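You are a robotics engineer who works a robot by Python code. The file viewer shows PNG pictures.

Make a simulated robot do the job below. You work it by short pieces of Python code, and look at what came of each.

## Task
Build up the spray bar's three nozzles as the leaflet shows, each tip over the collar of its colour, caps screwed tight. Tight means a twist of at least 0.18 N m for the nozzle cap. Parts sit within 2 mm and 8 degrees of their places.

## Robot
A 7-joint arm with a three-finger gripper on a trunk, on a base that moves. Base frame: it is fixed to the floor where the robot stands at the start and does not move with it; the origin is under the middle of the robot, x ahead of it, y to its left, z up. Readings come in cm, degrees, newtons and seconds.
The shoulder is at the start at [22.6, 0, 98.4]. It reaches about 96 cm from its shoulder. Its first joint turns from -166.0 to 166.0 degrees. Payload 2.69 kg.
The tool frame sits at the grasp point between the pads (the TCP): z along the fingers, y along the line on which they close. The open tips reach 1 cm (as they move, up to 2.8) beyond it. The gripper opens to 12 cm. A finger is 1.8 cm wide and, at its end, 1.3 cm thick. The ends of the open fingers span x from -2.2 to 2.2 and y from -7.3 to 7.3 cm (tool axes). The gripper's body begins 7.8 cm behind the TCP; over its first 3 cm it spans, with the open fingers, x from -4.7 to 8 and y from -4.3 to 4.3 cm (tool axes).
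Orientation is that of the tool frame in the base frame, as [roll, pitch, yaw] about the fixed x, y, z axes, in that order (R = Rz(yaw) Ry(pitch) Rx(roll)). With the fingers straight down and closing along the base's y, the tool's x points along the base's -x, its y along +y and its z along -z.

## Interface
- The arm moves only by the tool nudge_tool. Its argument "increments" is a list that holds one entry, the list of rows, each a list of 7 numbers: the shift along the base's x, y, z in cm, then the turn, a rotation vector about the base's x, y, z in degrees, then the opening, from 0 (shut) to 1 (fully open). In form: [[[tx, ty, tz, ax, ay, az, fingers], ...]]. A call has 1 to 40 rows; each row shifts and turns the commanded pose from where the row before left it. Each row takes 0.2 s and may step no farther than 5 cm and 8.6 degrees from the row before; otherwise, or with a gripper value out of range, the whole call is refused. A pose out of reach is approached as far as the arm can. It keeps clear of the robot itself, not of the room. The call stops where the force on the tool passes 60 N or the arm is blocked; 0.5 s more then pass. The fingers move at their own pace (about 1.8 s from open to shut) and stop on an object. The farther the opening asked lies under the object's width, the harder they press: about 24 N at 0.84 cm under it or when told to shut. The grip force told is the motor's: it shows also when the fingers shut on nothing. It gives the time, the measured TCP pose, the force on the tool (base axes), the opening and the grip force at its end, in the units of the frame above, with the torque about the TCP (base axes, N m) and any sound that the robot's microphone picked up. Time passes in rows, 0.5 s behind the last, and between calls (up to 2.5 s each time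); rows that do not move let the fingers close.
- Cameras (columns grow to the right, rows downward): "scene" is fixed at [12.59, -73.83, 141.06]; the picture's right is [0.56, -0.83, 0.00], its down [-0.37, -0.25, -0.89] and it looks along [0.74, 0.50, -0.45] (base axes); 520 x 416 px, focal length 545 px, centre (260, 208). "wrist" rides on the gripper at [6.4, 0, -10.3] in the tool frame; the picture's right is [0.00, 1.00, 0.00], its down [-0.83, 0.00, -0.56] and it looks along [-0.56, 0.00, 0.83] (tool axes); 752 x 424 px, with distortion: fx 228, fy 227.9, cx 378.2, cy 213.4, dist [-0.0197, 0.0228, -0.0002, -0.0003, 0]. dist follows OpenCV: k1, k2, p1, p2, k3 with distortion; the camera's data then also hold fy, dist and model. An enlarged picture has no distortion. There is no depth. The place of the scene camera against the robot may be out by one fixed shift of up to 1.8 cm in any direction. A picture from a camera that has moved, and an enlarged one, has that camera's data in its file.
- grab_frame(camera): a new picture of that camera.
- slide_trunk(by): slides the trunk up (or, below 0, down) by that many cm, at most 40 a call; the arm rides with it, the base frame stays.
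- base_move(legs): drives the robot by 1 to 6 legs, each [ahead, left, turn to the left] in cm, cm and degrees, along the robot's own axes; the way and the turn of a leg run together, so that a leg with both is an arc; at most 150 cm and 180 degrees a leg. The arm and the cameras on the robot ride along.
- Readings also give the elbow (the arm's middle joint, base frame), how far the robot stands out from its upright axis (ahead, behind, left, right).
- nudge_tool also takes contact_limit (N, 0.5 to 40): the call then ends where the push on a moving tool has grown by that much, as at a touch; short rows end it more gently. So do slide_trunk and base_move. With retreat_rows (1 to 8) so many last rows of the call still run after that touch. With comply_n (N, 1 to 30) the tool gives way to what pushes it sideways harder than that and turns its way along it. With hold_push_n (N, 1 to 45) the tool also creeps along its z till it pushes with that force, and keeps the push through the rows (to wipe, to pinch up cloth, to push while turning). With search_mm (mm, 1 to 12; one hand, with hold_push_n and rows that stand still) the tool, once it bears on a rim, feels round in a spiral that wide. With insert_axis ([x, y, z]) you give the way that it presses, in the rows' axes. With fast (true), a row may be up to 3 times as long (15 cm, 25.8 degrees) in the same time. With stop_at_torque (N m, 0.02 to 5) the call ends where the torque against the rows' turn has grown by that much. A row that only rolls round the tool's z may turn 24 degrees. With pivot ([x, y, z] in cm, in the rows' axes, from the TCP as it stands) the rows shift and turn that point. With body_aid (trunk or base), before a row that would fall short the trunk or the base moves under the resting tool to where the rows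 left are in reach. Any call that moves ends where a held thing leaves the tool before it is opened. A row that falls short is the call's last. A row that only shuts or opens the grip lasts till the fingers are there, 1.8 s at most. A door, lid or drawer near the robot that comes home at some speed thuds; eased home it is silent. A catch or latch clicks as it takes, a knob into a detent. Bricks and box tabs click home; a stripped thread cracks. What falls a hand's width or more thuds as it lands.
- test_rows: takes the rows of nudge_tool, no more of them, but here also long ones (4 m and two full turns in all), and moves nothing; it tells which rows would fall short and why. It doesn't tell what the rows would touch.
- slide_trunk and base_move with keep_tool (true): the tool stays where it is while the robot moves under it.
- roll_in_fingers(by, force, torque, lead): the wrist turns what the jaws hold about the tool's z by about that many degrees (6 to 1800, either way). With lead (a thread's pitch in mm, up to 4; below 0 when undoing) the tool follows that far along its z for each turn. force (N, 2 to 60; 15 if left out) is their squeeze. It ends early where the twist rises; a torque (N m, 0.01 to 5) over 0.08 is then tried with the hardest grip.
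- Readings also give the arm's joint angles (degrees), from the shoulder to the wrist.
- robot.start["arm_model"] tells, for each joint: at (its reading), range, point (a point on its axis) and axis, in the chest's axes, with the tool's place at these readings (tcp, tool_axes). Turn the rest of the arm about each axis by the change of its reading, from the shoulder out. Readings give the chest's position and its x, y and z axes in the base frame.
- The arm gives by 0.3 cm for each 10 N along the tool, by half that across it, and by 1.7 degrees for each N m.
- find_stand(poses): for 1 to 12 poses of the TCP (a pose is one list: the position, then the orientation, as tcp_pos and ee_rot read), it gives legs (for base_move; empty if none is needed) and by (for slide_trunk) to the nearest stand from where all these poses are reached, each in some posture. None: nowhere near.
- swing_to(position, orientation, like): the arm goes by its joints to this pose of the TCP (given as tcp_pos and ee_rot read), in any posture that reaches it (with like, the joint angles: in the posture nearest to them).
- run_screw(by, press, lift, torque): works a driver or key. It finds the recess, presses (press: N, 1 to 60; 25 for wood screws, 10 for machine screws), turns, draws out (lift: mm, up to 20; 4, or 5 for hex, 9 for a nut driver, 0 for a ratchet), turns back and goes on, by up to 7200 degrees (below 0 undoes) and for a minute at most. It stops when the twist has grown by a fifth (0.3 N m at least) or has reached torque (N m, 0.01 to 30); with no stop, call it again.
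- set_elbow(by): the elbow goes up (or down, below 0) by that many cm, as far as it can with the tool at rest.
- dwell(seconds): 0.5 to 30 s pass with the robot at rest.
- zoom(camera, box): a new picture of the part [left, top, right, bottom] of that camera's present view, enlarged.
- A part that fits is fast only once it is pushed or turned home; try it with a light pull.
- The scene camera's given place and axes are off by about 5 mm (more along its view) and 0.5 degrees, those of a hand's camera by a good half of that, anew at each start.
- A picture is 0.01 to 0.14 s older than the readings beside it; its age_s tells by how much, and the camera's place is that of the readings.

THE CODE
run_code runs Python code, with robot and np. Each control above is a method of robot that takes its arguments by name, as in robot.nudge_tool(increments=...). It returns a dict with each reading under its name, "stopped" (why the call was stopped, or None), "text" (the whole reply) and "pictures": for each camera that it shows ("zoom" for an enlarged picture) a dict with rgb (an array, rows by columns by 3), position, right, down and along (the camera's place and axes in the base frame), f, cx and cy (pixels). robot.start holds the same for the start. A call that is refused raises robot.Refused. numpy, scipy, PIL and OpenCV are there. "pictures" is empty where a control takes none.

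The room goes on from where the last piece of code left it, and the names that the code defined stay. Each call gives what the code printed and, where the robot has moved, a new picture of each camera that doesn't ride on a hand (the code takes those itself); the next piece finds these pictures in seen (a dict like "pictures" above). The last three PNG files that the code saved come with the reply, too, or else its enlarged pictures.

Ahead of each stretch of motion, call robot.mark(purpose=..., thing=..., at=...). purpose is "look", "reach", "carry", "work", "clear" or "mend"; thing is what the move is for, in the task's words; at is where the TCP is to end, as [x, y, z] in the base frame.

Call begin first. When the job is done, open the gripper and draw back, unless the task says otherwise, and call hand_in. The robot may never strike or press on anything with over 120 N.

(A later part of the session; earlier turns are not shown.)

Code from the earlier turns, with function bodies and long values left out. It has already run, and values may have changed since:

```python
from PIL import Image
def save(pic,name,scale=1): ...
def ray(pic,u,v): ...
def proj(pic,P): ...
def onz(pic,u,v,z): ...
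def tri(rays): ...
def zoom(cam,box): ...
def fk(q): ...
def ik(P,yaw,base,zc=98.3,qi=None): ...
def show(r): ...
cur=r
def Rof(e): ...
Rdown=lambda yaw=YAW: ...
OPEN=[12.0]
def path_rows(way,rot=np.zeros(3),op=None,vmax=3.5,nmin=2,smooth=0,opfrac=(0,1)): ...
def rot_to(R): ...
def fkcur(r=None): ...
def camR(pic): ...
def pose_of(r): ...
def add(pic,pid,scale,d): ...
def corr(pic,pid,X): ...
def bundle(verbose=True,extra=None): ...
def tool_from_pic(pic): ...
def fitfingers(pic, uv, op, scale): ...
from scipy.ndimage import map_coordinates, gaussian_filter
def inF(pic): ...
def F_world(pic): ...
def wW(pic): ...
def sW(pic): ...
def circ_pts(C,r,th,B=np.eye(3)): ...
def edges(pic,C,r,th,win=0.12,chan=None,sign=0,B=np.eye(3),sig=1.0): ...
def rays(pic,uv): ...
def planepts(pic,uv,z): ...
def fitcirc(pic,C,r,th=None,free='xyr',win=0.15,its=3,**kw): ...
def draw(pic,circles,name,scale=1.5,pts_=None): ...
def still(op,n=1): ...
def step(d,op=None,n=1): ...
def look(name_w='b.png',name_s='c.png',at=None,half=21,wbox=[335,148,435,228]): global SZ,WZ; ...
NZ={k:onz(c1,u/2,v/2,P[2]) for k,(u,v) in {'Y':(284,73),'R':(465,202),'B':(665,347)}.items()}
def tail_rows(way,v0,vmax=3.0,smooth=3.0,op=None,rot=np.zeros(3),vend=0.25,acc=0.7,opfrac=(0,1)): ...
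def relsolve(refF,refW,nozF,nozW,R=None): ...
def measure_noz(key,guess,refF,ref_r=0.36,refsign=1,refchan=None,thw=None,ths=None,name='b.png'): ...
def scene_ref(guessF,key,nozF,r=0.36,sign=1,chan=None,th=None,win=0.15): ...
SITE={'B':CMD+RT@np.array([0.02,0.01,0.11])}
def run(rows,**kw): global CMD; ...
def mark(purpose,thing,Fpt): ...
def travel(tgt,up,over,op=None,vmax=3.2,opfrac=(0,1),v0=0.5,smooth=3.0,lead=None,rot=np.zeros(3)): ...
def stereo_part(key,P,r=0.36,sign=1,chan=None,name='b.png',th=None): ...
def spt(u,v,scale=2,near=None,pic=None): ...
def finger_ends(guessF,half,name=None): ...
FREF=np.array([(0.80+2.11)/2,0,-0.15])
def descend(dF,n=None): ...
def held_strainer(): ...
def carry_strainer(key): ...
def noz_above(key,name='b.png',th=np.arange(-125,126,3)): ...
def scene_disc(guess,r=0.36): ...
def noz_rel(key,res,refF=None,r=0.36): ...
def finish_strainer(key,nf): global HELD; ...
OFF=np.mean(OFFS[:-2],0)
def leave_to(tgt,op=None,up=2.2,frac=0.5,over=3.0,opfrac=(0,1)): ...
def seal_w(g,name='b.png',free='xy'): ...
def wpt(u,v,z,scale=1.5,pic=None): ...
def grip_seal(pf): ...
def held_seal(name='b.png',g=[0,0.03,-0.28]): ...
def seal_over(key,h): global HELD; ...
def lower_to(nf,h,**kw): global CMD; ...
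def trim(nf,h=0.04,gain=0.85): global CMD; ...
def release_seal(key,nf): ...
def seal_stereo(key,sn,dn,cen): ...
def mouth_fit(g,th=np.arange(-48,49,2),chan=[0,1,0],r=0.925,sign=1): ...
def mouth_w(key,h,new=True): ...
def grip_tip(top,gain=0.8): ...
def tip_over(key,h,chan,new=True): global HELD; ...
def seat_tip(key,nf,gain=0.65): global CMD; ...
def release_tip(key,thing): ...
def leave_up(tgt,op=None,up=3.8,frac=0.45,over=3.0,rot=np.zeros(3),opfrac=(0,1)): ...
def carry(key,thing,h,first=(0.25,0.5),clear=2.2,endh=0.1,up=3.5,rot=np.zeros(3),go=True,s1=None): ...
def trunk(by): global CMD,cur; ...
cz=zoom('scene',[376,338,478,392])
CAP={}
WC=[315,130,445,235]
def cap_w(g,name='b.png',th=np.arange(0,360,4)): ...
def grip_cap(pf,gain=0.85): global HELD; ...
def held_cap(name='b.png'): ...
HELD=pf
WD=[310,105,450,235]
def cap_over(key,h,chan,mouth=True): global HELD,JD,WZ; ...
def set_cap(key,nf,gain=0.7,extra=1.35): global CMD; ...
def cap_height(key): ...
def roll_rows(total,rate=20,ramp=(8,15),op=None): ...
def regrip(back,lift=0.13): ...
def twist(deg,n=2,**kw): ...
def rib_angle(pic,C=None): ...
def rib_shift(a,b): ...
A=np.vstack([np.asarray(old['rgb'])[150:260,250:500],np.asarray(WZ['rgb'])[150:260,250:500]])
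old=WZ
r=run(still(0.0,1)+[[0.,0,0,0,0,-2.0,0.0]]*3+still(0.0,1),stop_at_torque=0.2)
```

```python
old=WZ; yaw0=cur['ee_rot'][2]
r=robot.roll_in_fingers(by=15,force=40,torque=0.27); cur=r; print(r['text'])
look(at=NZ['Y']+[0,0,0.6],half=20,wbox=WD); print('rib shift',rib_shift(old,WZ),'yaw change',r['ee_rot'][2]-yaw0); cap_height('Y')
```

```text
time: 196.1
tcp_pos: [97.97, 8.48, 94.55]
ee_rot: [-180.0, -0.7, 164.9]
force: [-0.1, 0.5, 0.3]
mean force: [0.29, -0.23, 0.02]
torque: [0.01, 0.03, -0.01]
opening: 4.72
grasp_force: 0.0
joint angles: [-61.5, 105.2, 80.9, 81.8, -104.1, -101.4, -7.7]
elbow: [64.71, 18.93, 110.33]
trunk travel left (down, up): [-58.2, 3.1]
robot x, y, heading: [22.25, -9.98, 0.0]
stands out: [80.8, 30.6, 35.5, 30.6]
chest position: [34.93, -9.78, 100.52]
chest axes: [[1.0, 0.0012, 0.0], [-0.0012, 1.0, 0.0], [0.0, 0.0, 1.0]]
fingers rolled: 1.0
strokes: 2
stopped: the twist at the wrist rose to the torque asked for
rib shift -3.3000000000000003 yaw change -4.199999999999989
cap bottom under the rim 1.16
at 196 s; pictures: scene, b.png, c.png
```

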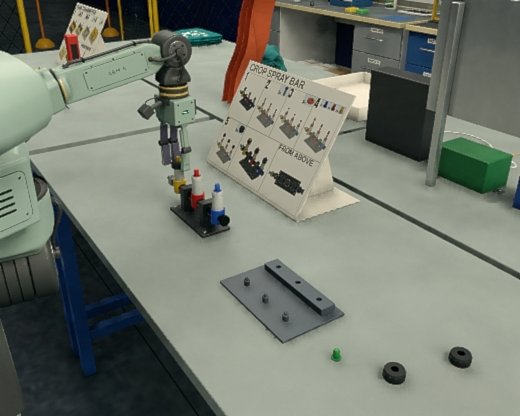

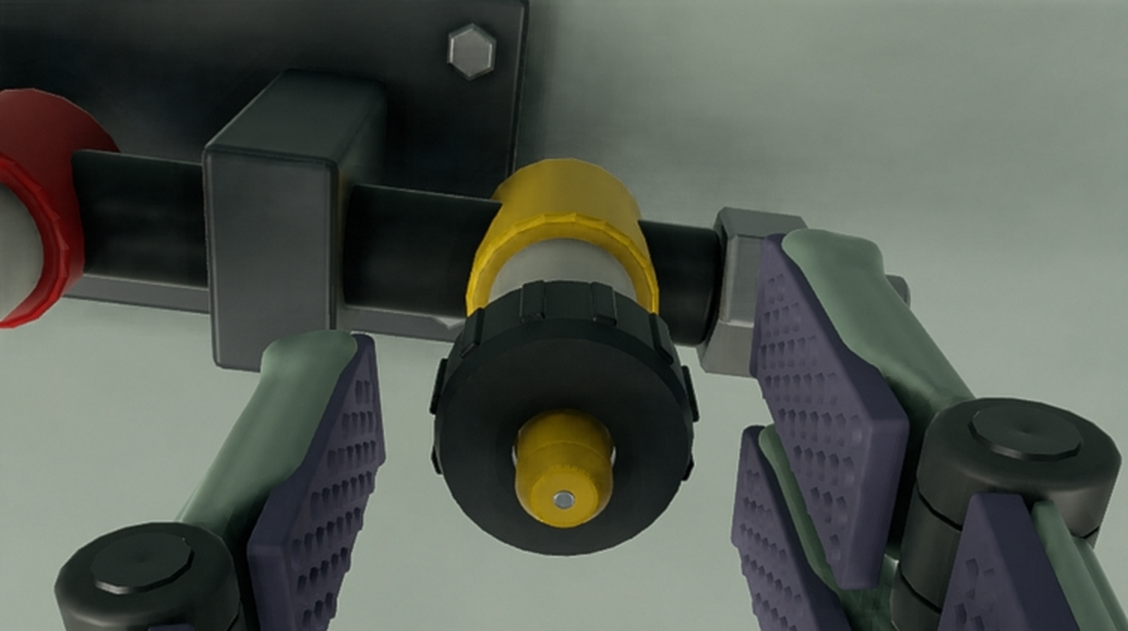

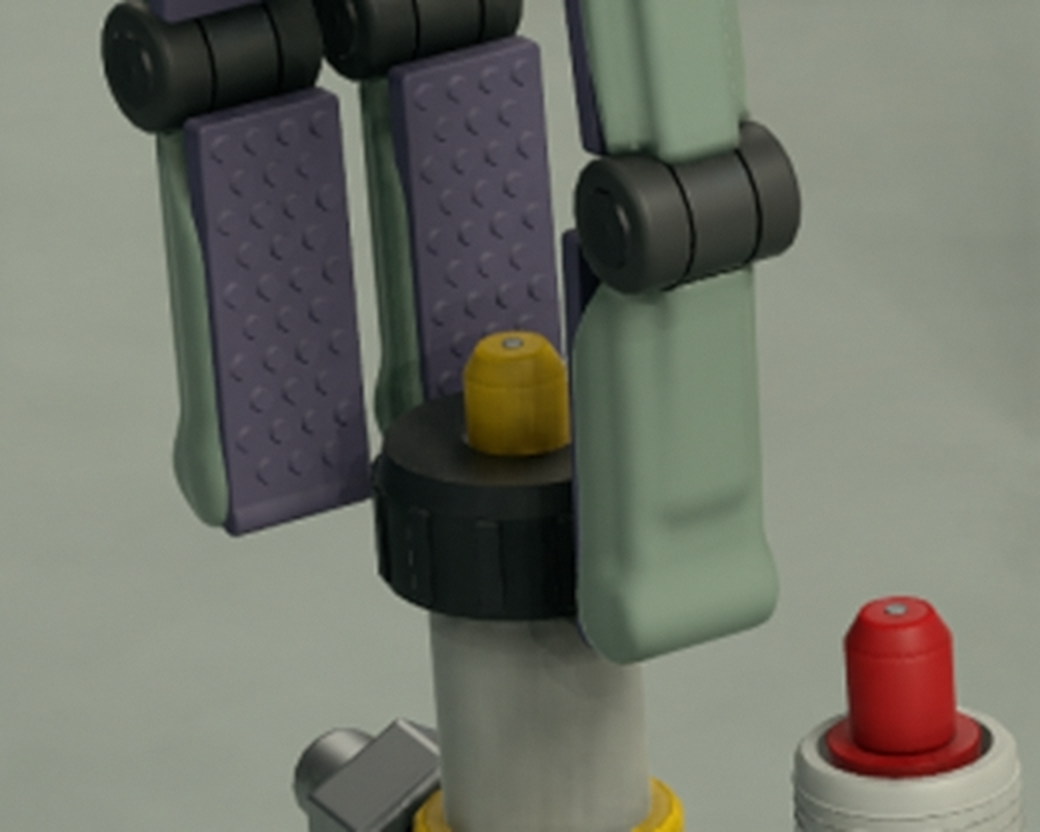

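```python
CMD=np.array([SITE['Y'][0]-0.08,SITE['Y'][1]+0.08,91.68]); print(CMD,np.array(cur['tcp_pos'])+OFF); OPEN[0]=4.8
def to_cap(key,up=5.2,frac=0.42):
    tgt=np.array([CAP[key][0]+0.05,CAP[key][1]+0.03,83.5+1.0])
    mark('reach','cap',tgt-[0,0,2.25])
    rot=rot_to(Rdown()); print('rot',rot)
    rows=step([0,0,0.5])+step([0,0,1.1])
    d=tgt-CMD-[0,0,1.6]; u=up-1.6
    rows+=tail_rows([[0,0,u],[d[0]*frac,d[1]*frac,u-0.3],d+[0,0,3.0],d],v0=1.5,vmax=3.6,smooth=[1.7,5,3.0],op=4.8,rot=rot)
    c=CMD+np.cumsum(np.array(rows)[:,:3],0); print((c[:6]-CMD).round(2).tolist(),len(rows))
    for k in SITE:
        m=np.linalg.norm(c[:,:2]-SITE[k][:2],axis=1)<6
        if m.any(): print(k,'least height',(c[m,2]-SITE[k][2]).min().round(2))
    t=robot.test_rows(increments=[rows])['text']; print(t); assert 'every row' in t
    r=run(rows); print(r['joint angles'])
    look(half=22,wbox=WC)
chk=zoom('scene',[376,338,478,392]); print('caps unchanged',np.abs(np.asarray(chk['rgb'],float).mean(2)-np.asarray(cz['rgb'],float).mean(2)).max())
to_cap('c1')
```

```text
[98.40958417  8.19399397 91.68      ] [98.30136389  8.20642396 91.68082077]
caps unchanged 8.0
rot [ 0.14405932 -0.71125063 53.09932   ]
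[[0.0, 0.0, 0.5], [0.0, 0.0, 1.6], [0.0, 0.0, 3.07], [-0.26, -0.66, 4.98], [-1.27, -3.29, 5.16], [-2.54, -6.58, 5.13]] 27
B least height 3.92
R least height 3.96
Y least height -0.56
every row is in reach
{'time': 201.8, 'tcp_pos': [73.62, -54.6, 87.31], 'ee_rot': [179.9, 0.1, -142.0], 'force': [0.3, -0.2, 0.7], 'torque': [0.0, 0.0, 0.05], 'opening': 4.72, 'grasp_force': 0.0, 'stopped': None}
["joints allow a turn about the tool's z of: [310.0, -30.0]"]
[9.3, 105.9, 89.7, 94.1, -105.8, -89.3, -141.2]
at 202 s; pictures: scene, b.png, c.png
```

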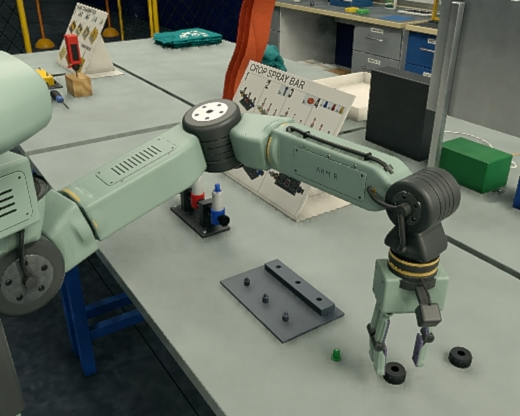

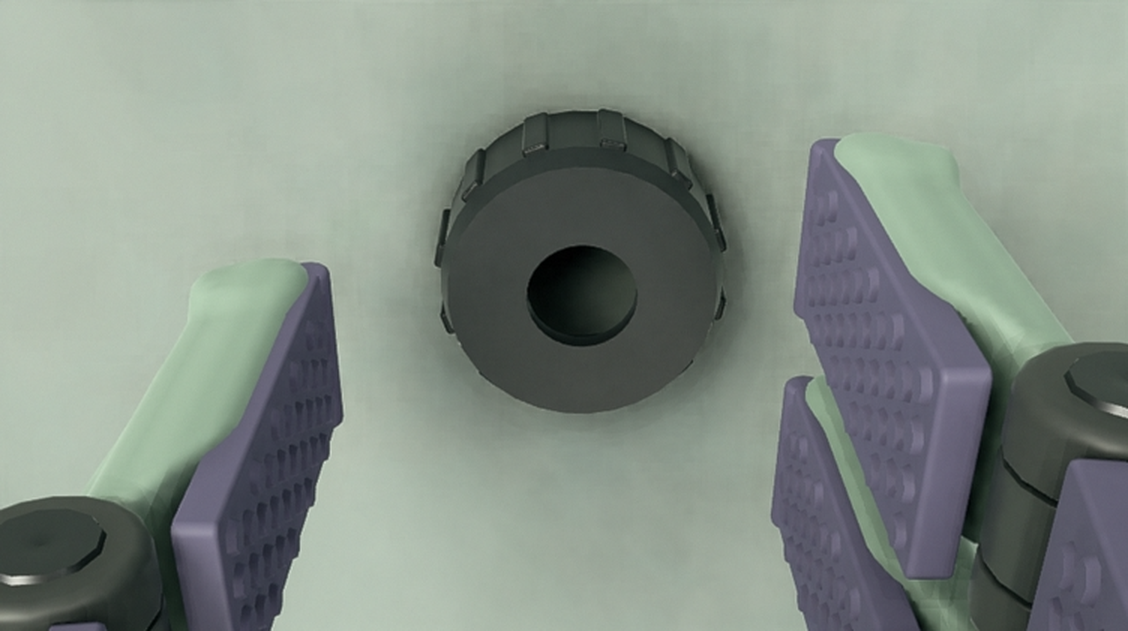

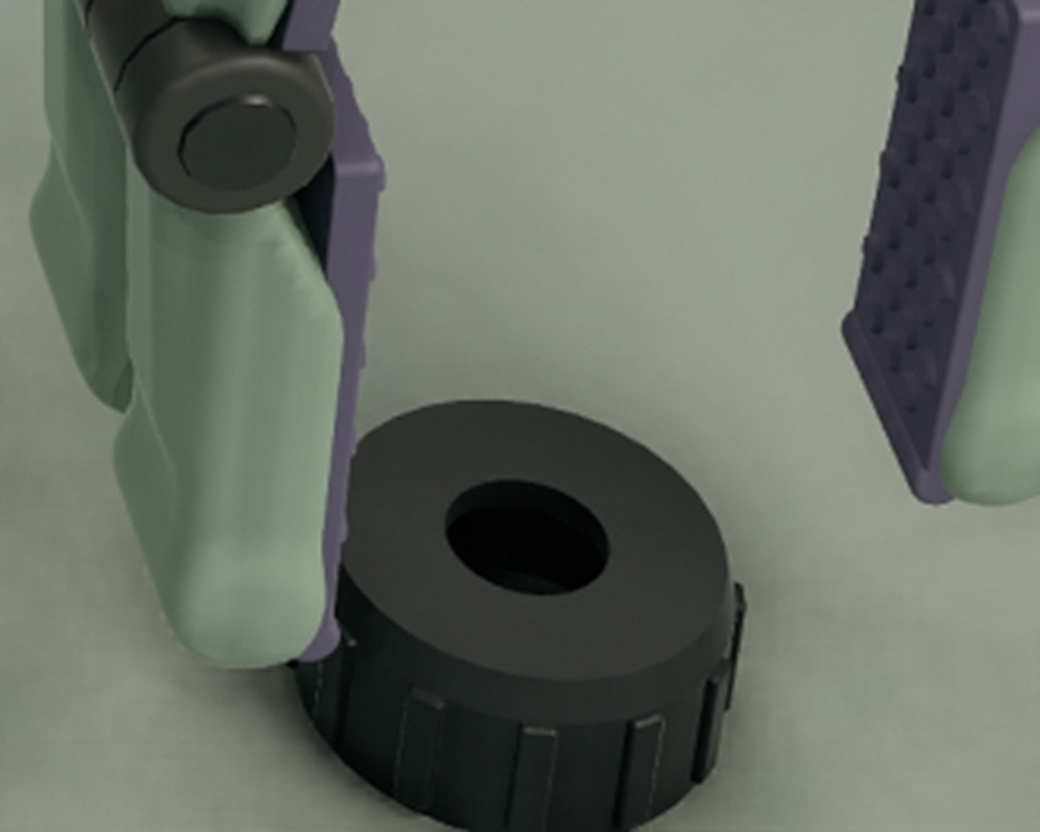

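```python
h,t=cap_w(wpt(582,296,1.0),name='x.jpg')
fe=(spt(934,483)+spt(317,637))/2
hs=fitcirc(sW(SZ),onz(sW(SZ),527/2,537/2,83.5),0.608,sign=1,win=0.1,free='xy')
pf,e=relsolve(FREF,fe,h[0],hs[0]); print(pf,e)
assert abs(pf[2]-0.95)<0.25
HELD=grip_cap(pf+[0,0,-0.03])
```

```text
hole (array([0.02610459, 0.2136268 , 1.        ]), np.float64(0.6260585573244022), np.float64(0.0017775764142312633), 90) 
top (array([0.02797921, 0.21099304, 1.        ]), np.float64(1.5228747988516267), np.float64(0.003017896184610347), 89)
[0.05727504 0.21347885 0.93070191] 0.004880115989626788
{'time': 204.4, 'tcp_pos': [73.49, -54.5, 85.18], 'ee_rot': [179.9, 0.1, -142.1], 'force': [0.0, 0.1, -0.1], 'torque': [0.0, 0.02, -0.01], 'opening': 3.08, 'grasp_force': 23.1, 'stopped': None}
['mean force: [0.19, -0.12, -0.03]', "joints allow a turn about the tool's z of: [310.0, -30.0]"]
hole (array([ 0.07716745,  0.01331415, -1.25      ]), 0.622, np.float64(0.002645377227230017), 59) 
top (array([ 0.01717261,  0.01298338, -1.13726016]), 1.52, np.float64(0.0019475510308504251), 82)
at 204 s; pictures: scene, c.png, b.png
```

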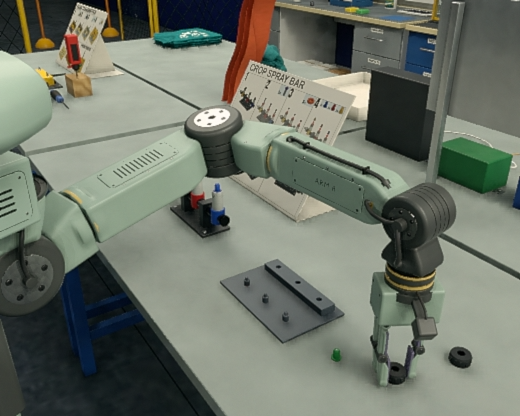

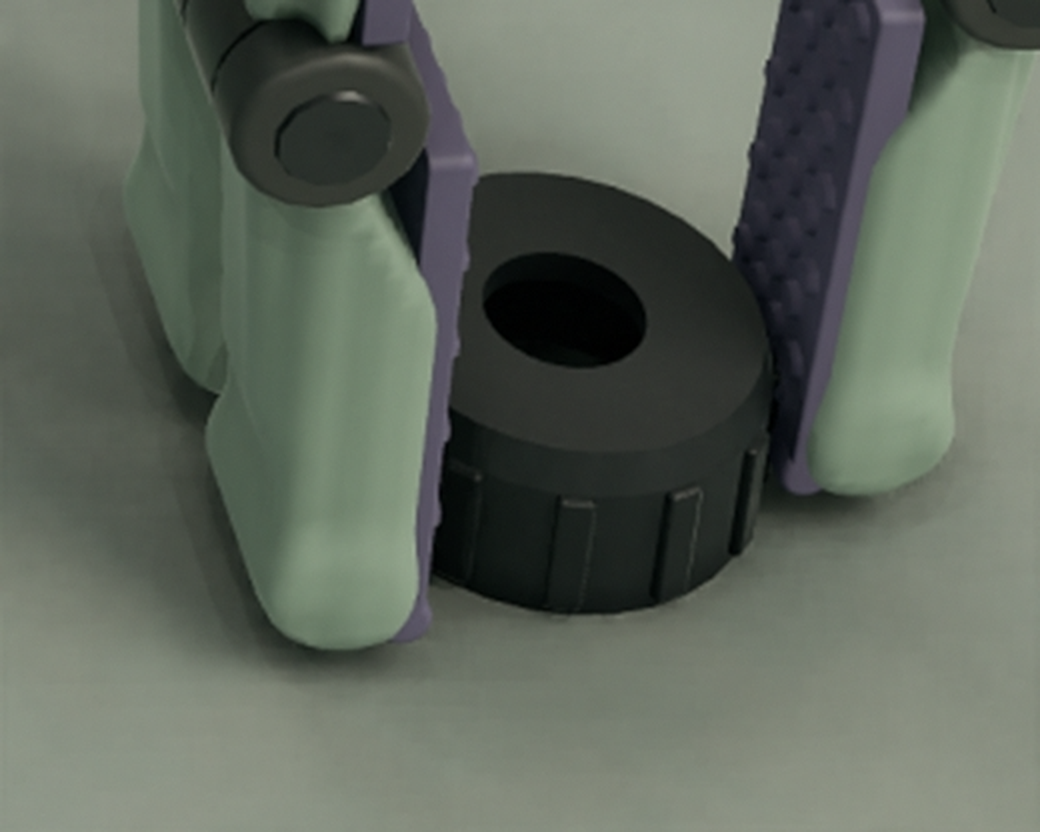

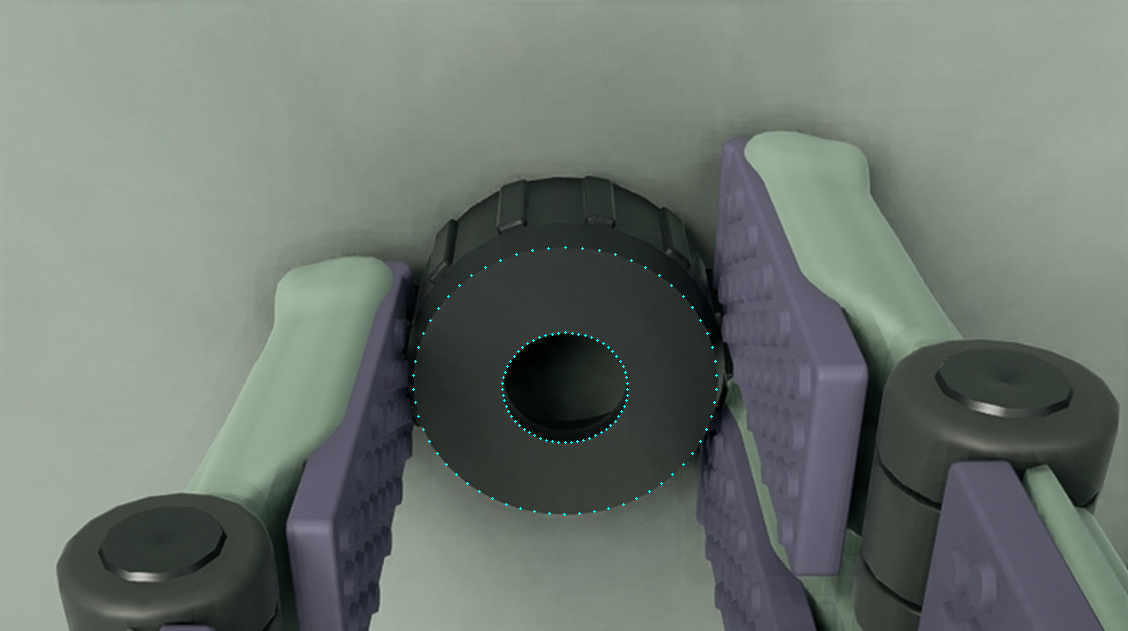

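```python
fe=(spt(802,472)+spt(408,620))/2
pf,e=relsolve(FREF,fe,HELD,spt(565,310)); print('cap top',pf,e); HELD=(pf+HELD)/2
r=carry('R','cap',2.95,endh=-0.6,first=(0.3,0.7),clear=1.6); print(r['joint angles'])
look(None,None,at=NZ['R']+[0,0,1.6],half=20,wbox=WD)
nm,nj=cap_over('R',2.95,[0,1,1])
```

```text
cap top [ 0.04181248  0.01520324 -1.18770776] 0.010707075574808655
B least height 4.57
R least height 2.95
every row is in reach
{'time': 210.1, 'tcp_pos': [94.73, 0.09, 98.67], 'ee_rot': [179.9, 0.1, -142.1], 'force': [0.1, -0.3, -0.3], 'torque': [-0.02, 0.01, -0.03], 'opening': 3.08, 'grasp_force': 22.3, 'stopped': None}
["joints allow a turn about the tool's z of: [250.0, -100.0]"]
[-59.8, 106.8, 73.8, 91.8, -107.8, -104.9, -74.6]
cap [ 0.032  0.012 -1.162] 0.0037
junction (array([0.13557794, 0.01326411, 7.1       ]), 1.13, np.float64(0.004736005590527226), 47)
mouth (array([0.07640671, 0.01443084, 2.95      ]), 0.925, np.float64(0.0023528817678665215), 35)
scene hole px [507.1 180.6]
by junction [0.108 0.011 3.036] 0.009 err [ 7.600e-02 -1.000e-03  4.199e+00]
by mouth [0.028 0.014 3.067] 0.006 err [-3.00e-03  1.00e-03  4.23e+00]
at 210 s; pictures: scene, b.png, c.png
```

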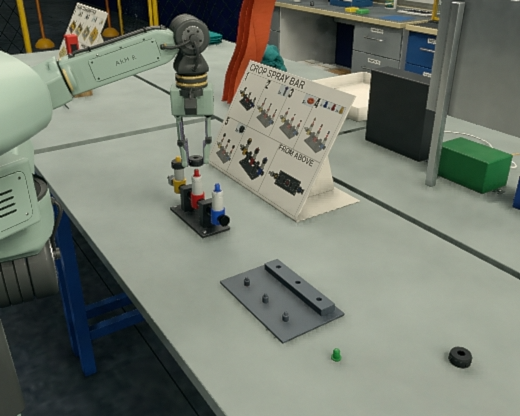

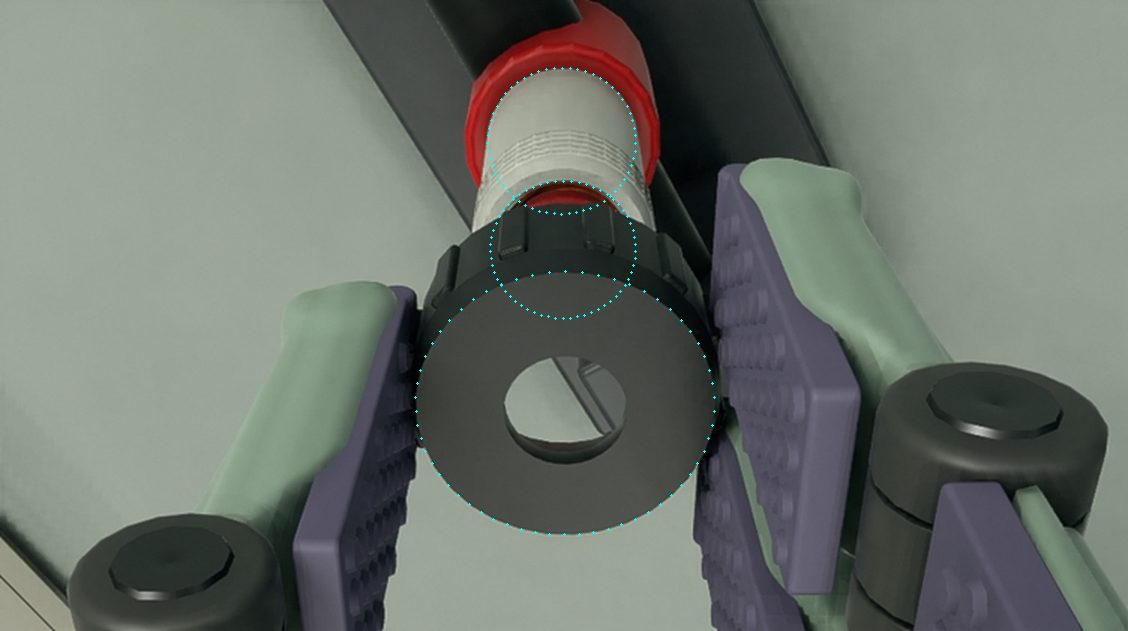

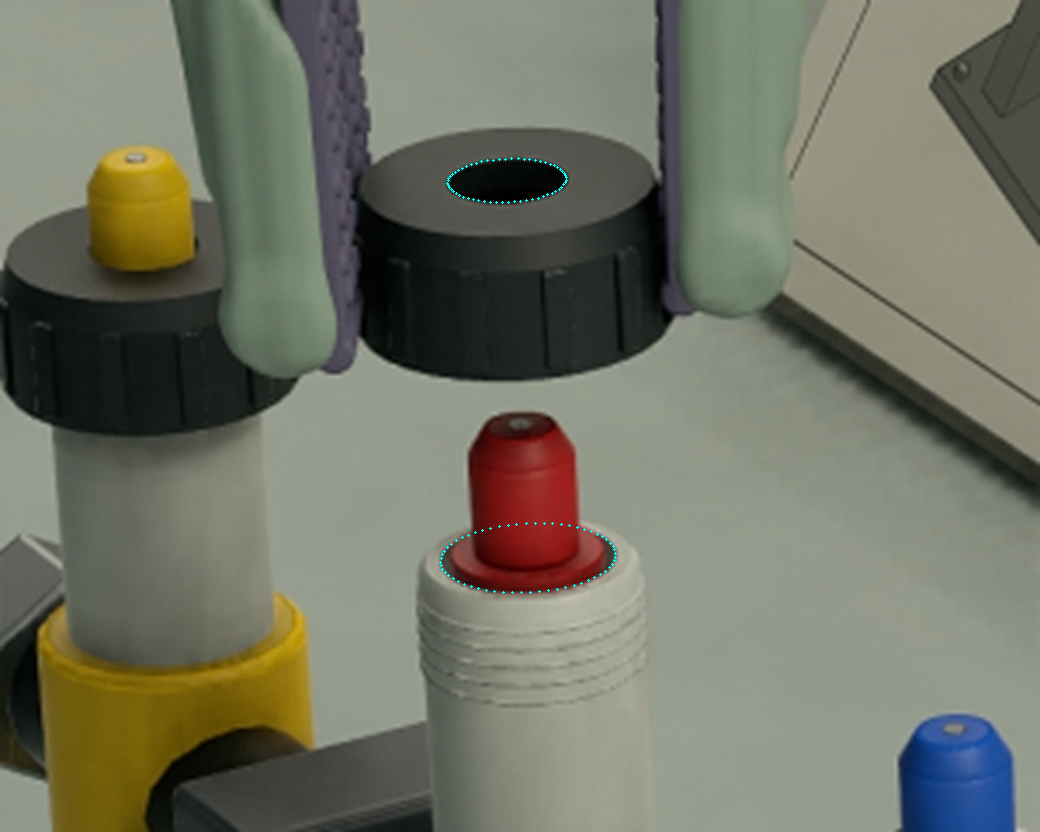

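```python
nf=(3*nm+nj)/4
r=set_cap('R',nf,extra=0.95)
cap_height('R')
```

```text
gap 2.6720400487132174 [-9.38422534e-03 -6.73949208e-03  5.71559542e-20]
{'time': 213.3, 'tcp_pos': [94.75, 0.02, 95.47], 'ee_rot': [179.9, 0.1, -142.1], 'force': [0.3, 0.3, 0.0], 'torque': [0.0, -0.01, -0.02], 'opening': 3.08, 'grasp_force': 22.3, 'stopped': "stopped in row 14: the force on the tool changed by as much as was asked; the commanded pose now lies on the row's line, as far along as the tool got"}
["joints allow a turn about the tool's z of: [250.0, -100.0]", "stopped in row 14: the force on the tool changed by as much as was asked; the commanded pose now lies on the row's line, as far along as the tool got"]
cap bottom under the rim 0.55
at 213 s; pictures: scene, b.png, c.png
```

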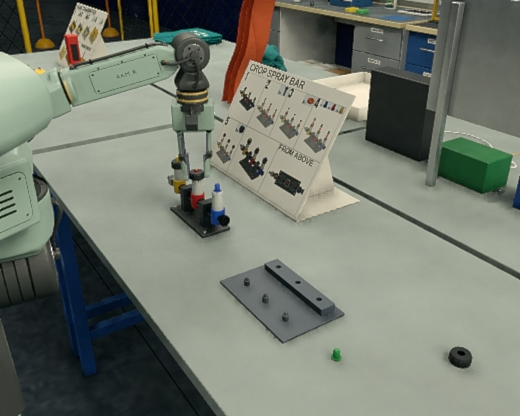

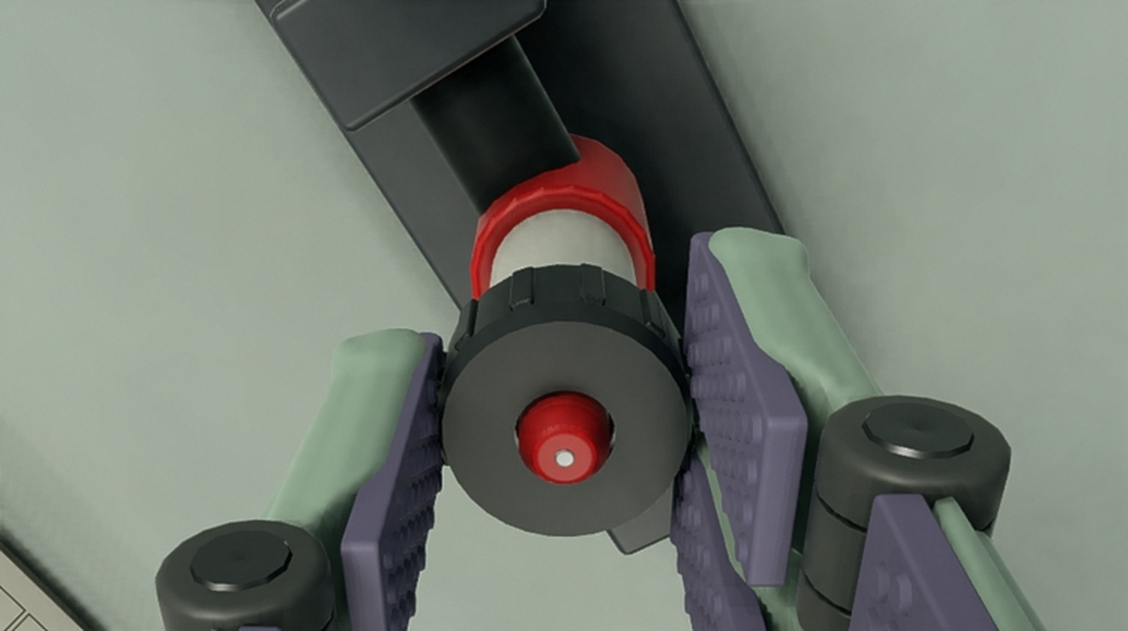

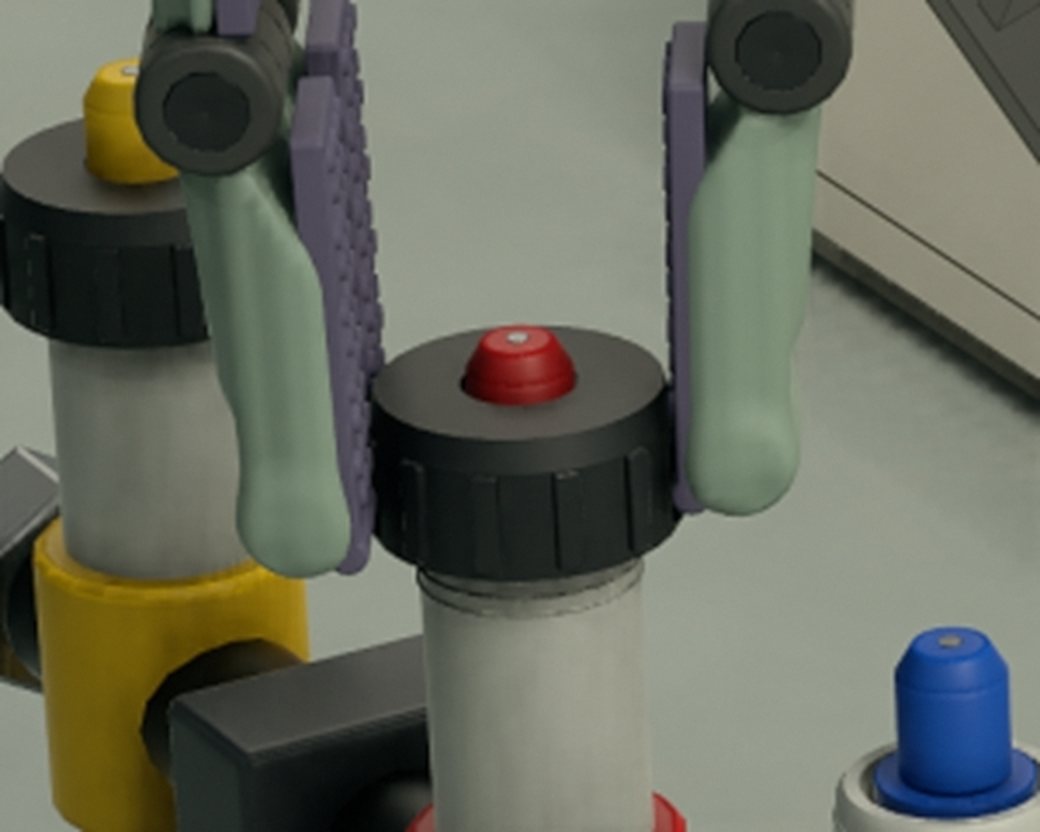

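```python
def stroke(key,deg,first=False,rate=20,stop=0.16,ramp=(8,15)):
    rows=(still(2.2,2) if first else [])+roll_rows(deg,rate=rate,ramp=ramp)
    t=robot.test_rows(increments=[rows])['text']; assert 'every row' in t,t
    r=run(rows,hold_push_n=3.5 if first else 3,stop_at_torque=stop); print(r['joint angles'])
    look(None,None,at=NZ[key]+[0,0,0.6],half=20,wbox=WD); cap_height(key); return r
robot.mark(purpose='work',thing='cap',at=[cur['tcp_pos'][0],cur['tcp_pos'][1],cur['tcp_pos'][2]-0.6])
r=stroke('R',235,first=True)
for i in range(2):
    if r['stopped']: break
    regrip(320,lift=0.11); r=stroke('R',320)
save(WZ,'b.png',1.5); save(SZ,'c.png',2)
```

```text
{'time': 216.9, 'tcp_pos': [94.77, 0.08, 95.25], 'ee_rot': [-180.0, 0.4, -17.3], 'force': [-1.8, 3.2, 3.6], 'torque': [0.04, 0.03, 0.05], 'opening': 3.08, 'grasp_force': 22.4, 'stopped': None}
["joints allow a turn about the tool's z of: [10.0, -340.0]"]
[-55.6, 91.2, 63.6, 94.6, -93.6, -116.5, 157.3]
cap bottom under the rim 0.965
every row is in reach
{'time': 222.4, 'tcp_pos': [94.82, 0.1, 95.3], 'ee_rot': [179.9, 0.2, -57.2], 'force': [0.3, 0.7, 1.7], 'torque': [0.03, -0.07, 0.06], 'opening': 3.12, 'grasp_force': 19.6, 'stopped': None}
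['mean force: [0.25, 0.01, 0.37]', "joints allow a turn about the tool's z of: [330.0, -20.0]"]
[-62.1, 113.4, 83.9, 94.3, -113.9, -94.1, -157.2]
{'time': 226.5, 'tcp_pos': [94.66, 0.16, 95.04], 'ee_rot': [179.9, -0.1, -17.3], 'force': [-1.6, 1.7, 2.4], 'torque': [-0.01, 0.07, 0.02], 'opening': 3.06, 'grasp_force': 19.3, 'stopped': None}
["joints allow a turn about the tool's z of: [10.0, -340.0]"]
[-55.6, 90.7, 63.2, 94.6, -93.2, -116.5, 157.4]
cap bottom under the rim 1.245
every row is in reach
{'time': 231.6, 'tcp_pos': [94.76, 0.07, 95.15], 'ee_rot': [179.8, 0.1, -57.0], 'force': [1.4, 0.1, -0.1], 'torque': [0.03, -0.04, -0.01], 'opening': 3.1, 'grasp_force': 18.6, 'stopped': None}
['mean force: [0.71, 0.08, 0.06]', "joints allow a turn about the tool's z of: [330.0, -20.0]"]
[-62.1, 113.4, 84.0, 94.4, -114.0, -93.9, -157.3]
{'time': 235.7, 'tcp_pos': [94.76, 0.12, 94.94], 'ee_rot': [179.9, -0.1, -17.5], 'force': [0.2, 1.2, 2.8], 'torque': [0.06, 0.06, -0.02], 'opening': 3.1, 'grasp_force': 23.5, 'stopped': None}
["joints allow a turn about the tool's z of: [10.0, -340.0]"]
[-55.7, 90.6, 63.4, 94.7, -93.2, -116.4, 157.5]
cap bottom under the rim 1.43
at 236 s; pictures: scene, b.png, c.png
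```

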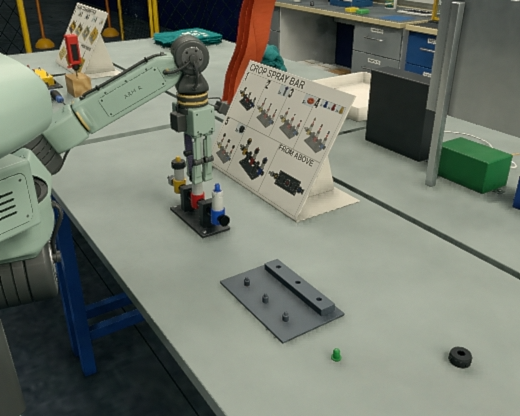

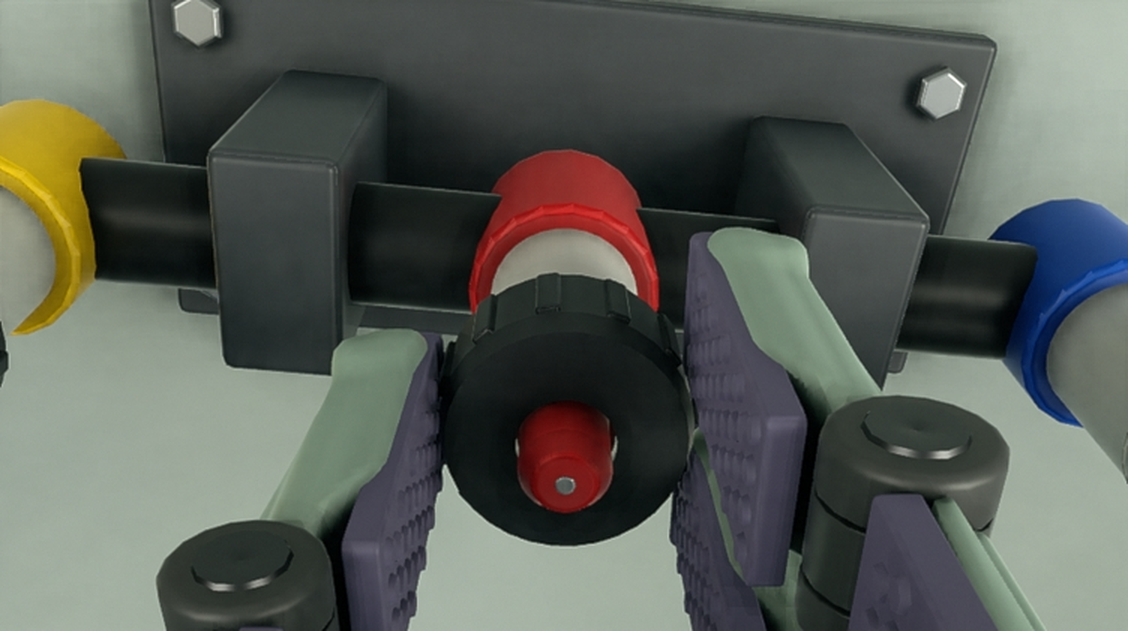

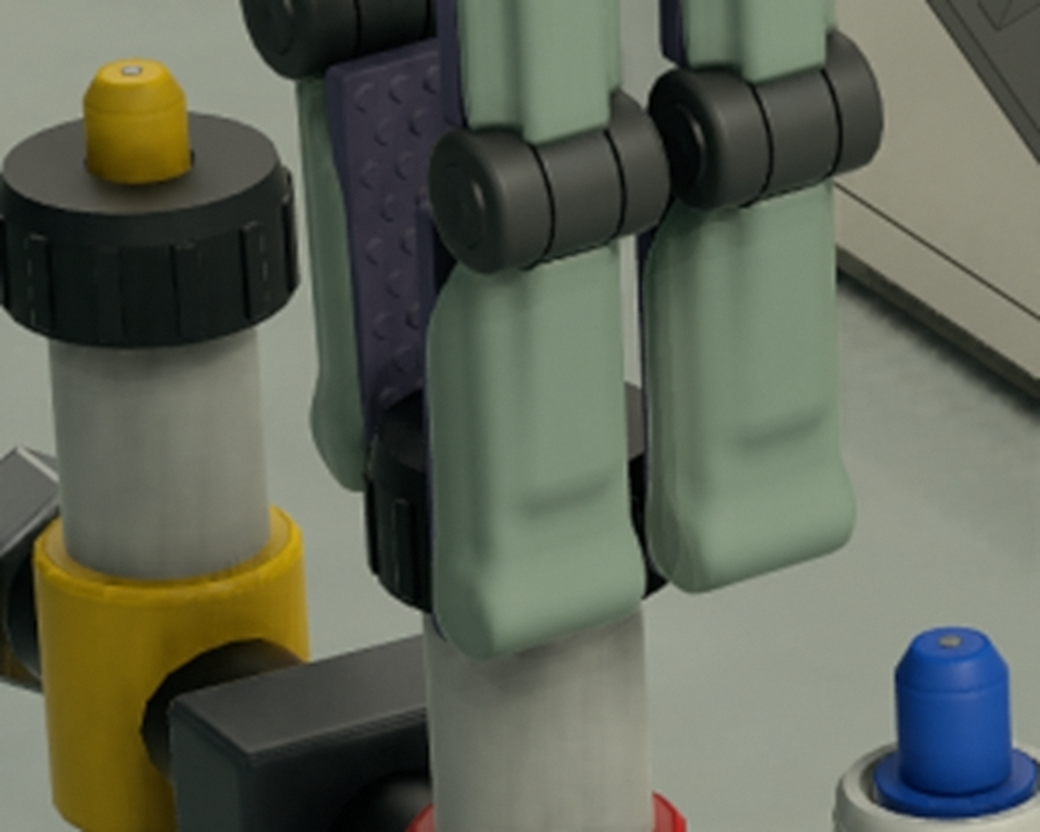

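```python
def last_stroke(key,fast,total=310):
    v=[8,15]; 
    while sum(v)+20<=fast: v.append(20)
    v+=[14,10]
    while sum(v)+8<=total: v.append(8)
    rows=[[0.,0,0,0,0,-float(a),OPEN[0]/12] for a in v]
    y0=cur['joint angles'][6]
    r=run(rows,hold_push_n=3,stop_at_torque=0.21); print('turned about',r['joint angles'][6]-y0)
    look(at=NZ[key]+[0,0,0.6],half=20,wbox=WD); cap_height(key); return r
regrip(320,lift=0.11)
yawA=cur['ee_rot'][2]
r=last_stroke('R',185); print((yawA-r['ee_rot'][2])%360)
```

```text
every row is in reach
{'time': 240.8, 'tcp_pos': [94.7, -0.04, 94.85], 'ee_rot': [179.8, 0.0, -57.0], 'force': [1.4, -1.0, 1.0], 'torque': [-0.02, -0.01, -0.01], 'opening': 3.1, 'grasp_force': 20.4, 'stopped': None}
['mean force: [-0.27, 0.13, 0.31]', "joints allow a turn about the tool's z of: [330.0, -20.0]"]
[-62.1, 113.0, 83.7, 94.5, -113.6, -94.2, -157.5]
{'time': 244.3, 'tcp_pos': [94.7, 0.03, 94.58], 'ee_rot': [-179.8, -0.2, 83.9], 'force': [-0.5, -0.2, 0.0], 'torque': [0.01, 0.04, -0.13], 'opening': 3.09, 'grasp_force': 19.3, 'stopped': 'stopped in row 15: the torque grew by the amount asked; the commanded pose is now the measured one'}
["joints allow a turn about the tool's z of: [110.0, -230.0]", 'stopped in row 15: the torque grew by the amount asked; the commanded pose is now the measured one']
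turned about 213.5
cap bottom under the rim 1.165
219.1
at 244 s; pictures: scene, b.png, c.png
```

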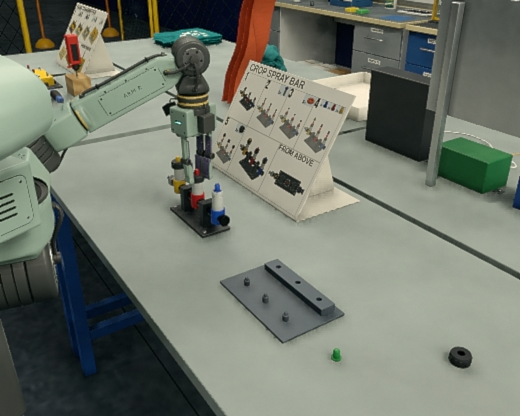

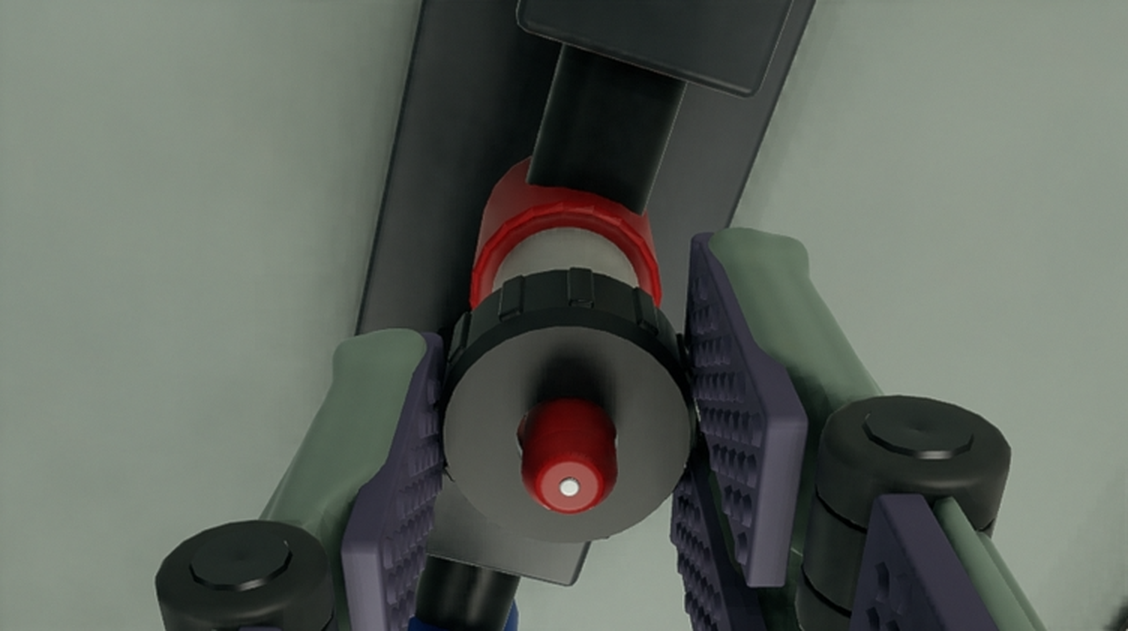

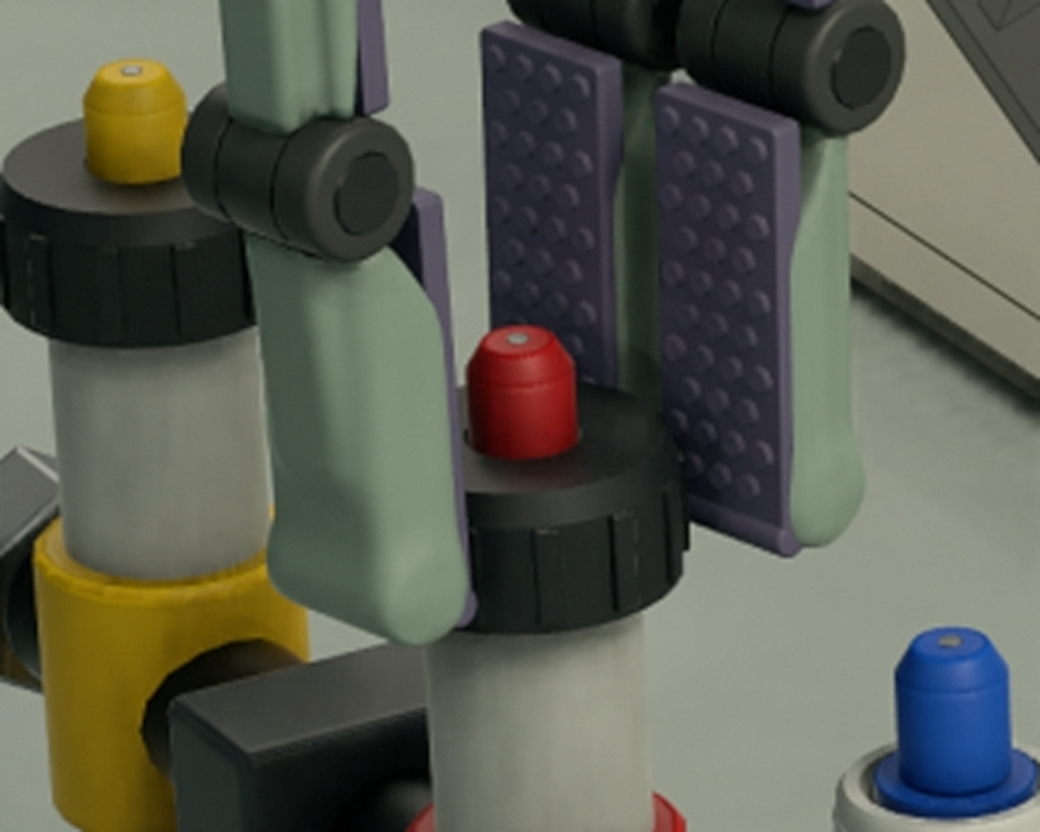

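```python
def final_twist(key,deg=11.0):
    old=WZ; y0=cur['ee_rot'][2]
    r=twist(deg,n=5,stop_at_torque=0.5)
    look(None,None,at=NZ[key]+[0,0,0.6],half=20,wbox=WD); s=rib_shift(old,WZ); dy=(y0-r['ee_rot'][2]+180)%360-180
    print('hand turned',dy,'slid',s,'cap turned',dy+s); save(WZ,'b.png',1.2); return r
r=final_twist('R')
```

```text
{'time': 246.4, 'tcp_pos': [94.71, 0.08, 94.57], 'ee_rot': [-179.7, -0.2, 73.7], 'force': [-0.5, 0.9, 0.0], 'torque': [0.04, -0.01, 0.19], 'opening': 3.09, 'grasp_force': 19.6, 'stopped': None}
["joints allow a turn about the tool's z of: [100.0, -250.0]"]
yaw 73.7 J7 67.4 twist 0.19
hand turned 10.199999999999989 slid -3.8000000000000003 cap turned 6.399999999999988
at 246 s; pictures: scene, b.png
```

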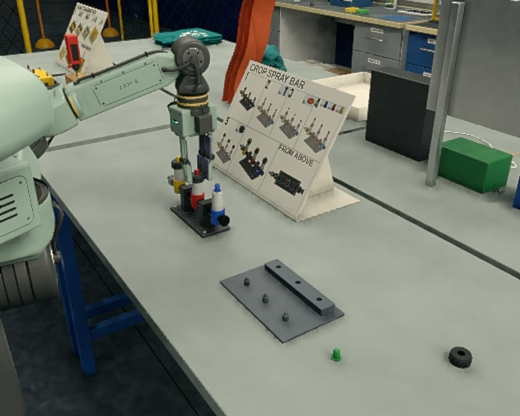

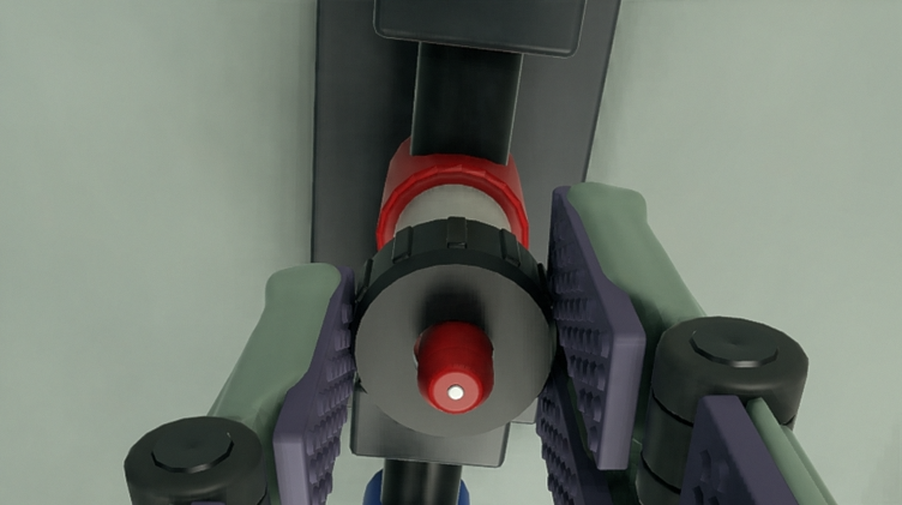

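```python
old=WZ; yaw0=cur['ee_rot'][2]
r=robot.roll_in_fingers(by=15,force=60,torque=0.27); cur=r; print(r['text'])
look(at=NZ['R']+[0,0,0.6],half=20,wbox=WD); print('rib shift',rib_shift(old,WZ),'yaw change',r['ee_rot'][2]-yaw0); cap_height('R')
```

```text
time: 251.0
tcp_pos: [94.75, 0.16, 94.75]
ee_rot: [-179.9, -0.2, 58.1]
force: [-1.1, -0.1, -0.1]
mean force: [0.3, 0.28, 0.36]
torque: [0.03, -0.01, -0.02]
opening: 4.66
grasp_force: 0.1
joint angles: [-56.3, 92.6, 64.8, 94.5, -94.9, -115.0, 82.2]
elbow: [67.29, 18.14, 102.8]
trunk travel left (down, up): [-57.7, 3.6]
robot x, y, heading: [22.53, -9.75, 0.2]
stands out: [78.0, 30.6, 35.4, 30.6]
chest position: [34.95, -9.89, 99.72]
chest axes: [[1.0, 0.0012, 0.0], [-0.0012, 1.0, 0.0], [0.0, 0.0, 1.0]]
fingers rolled: 15.0
strokes: 1
rib shift 1.7000000000000002 yaw change -15.600000000000001
cap bottom under the rim 1.16
at 251 s; pictures: scene, b.png, c.png
```

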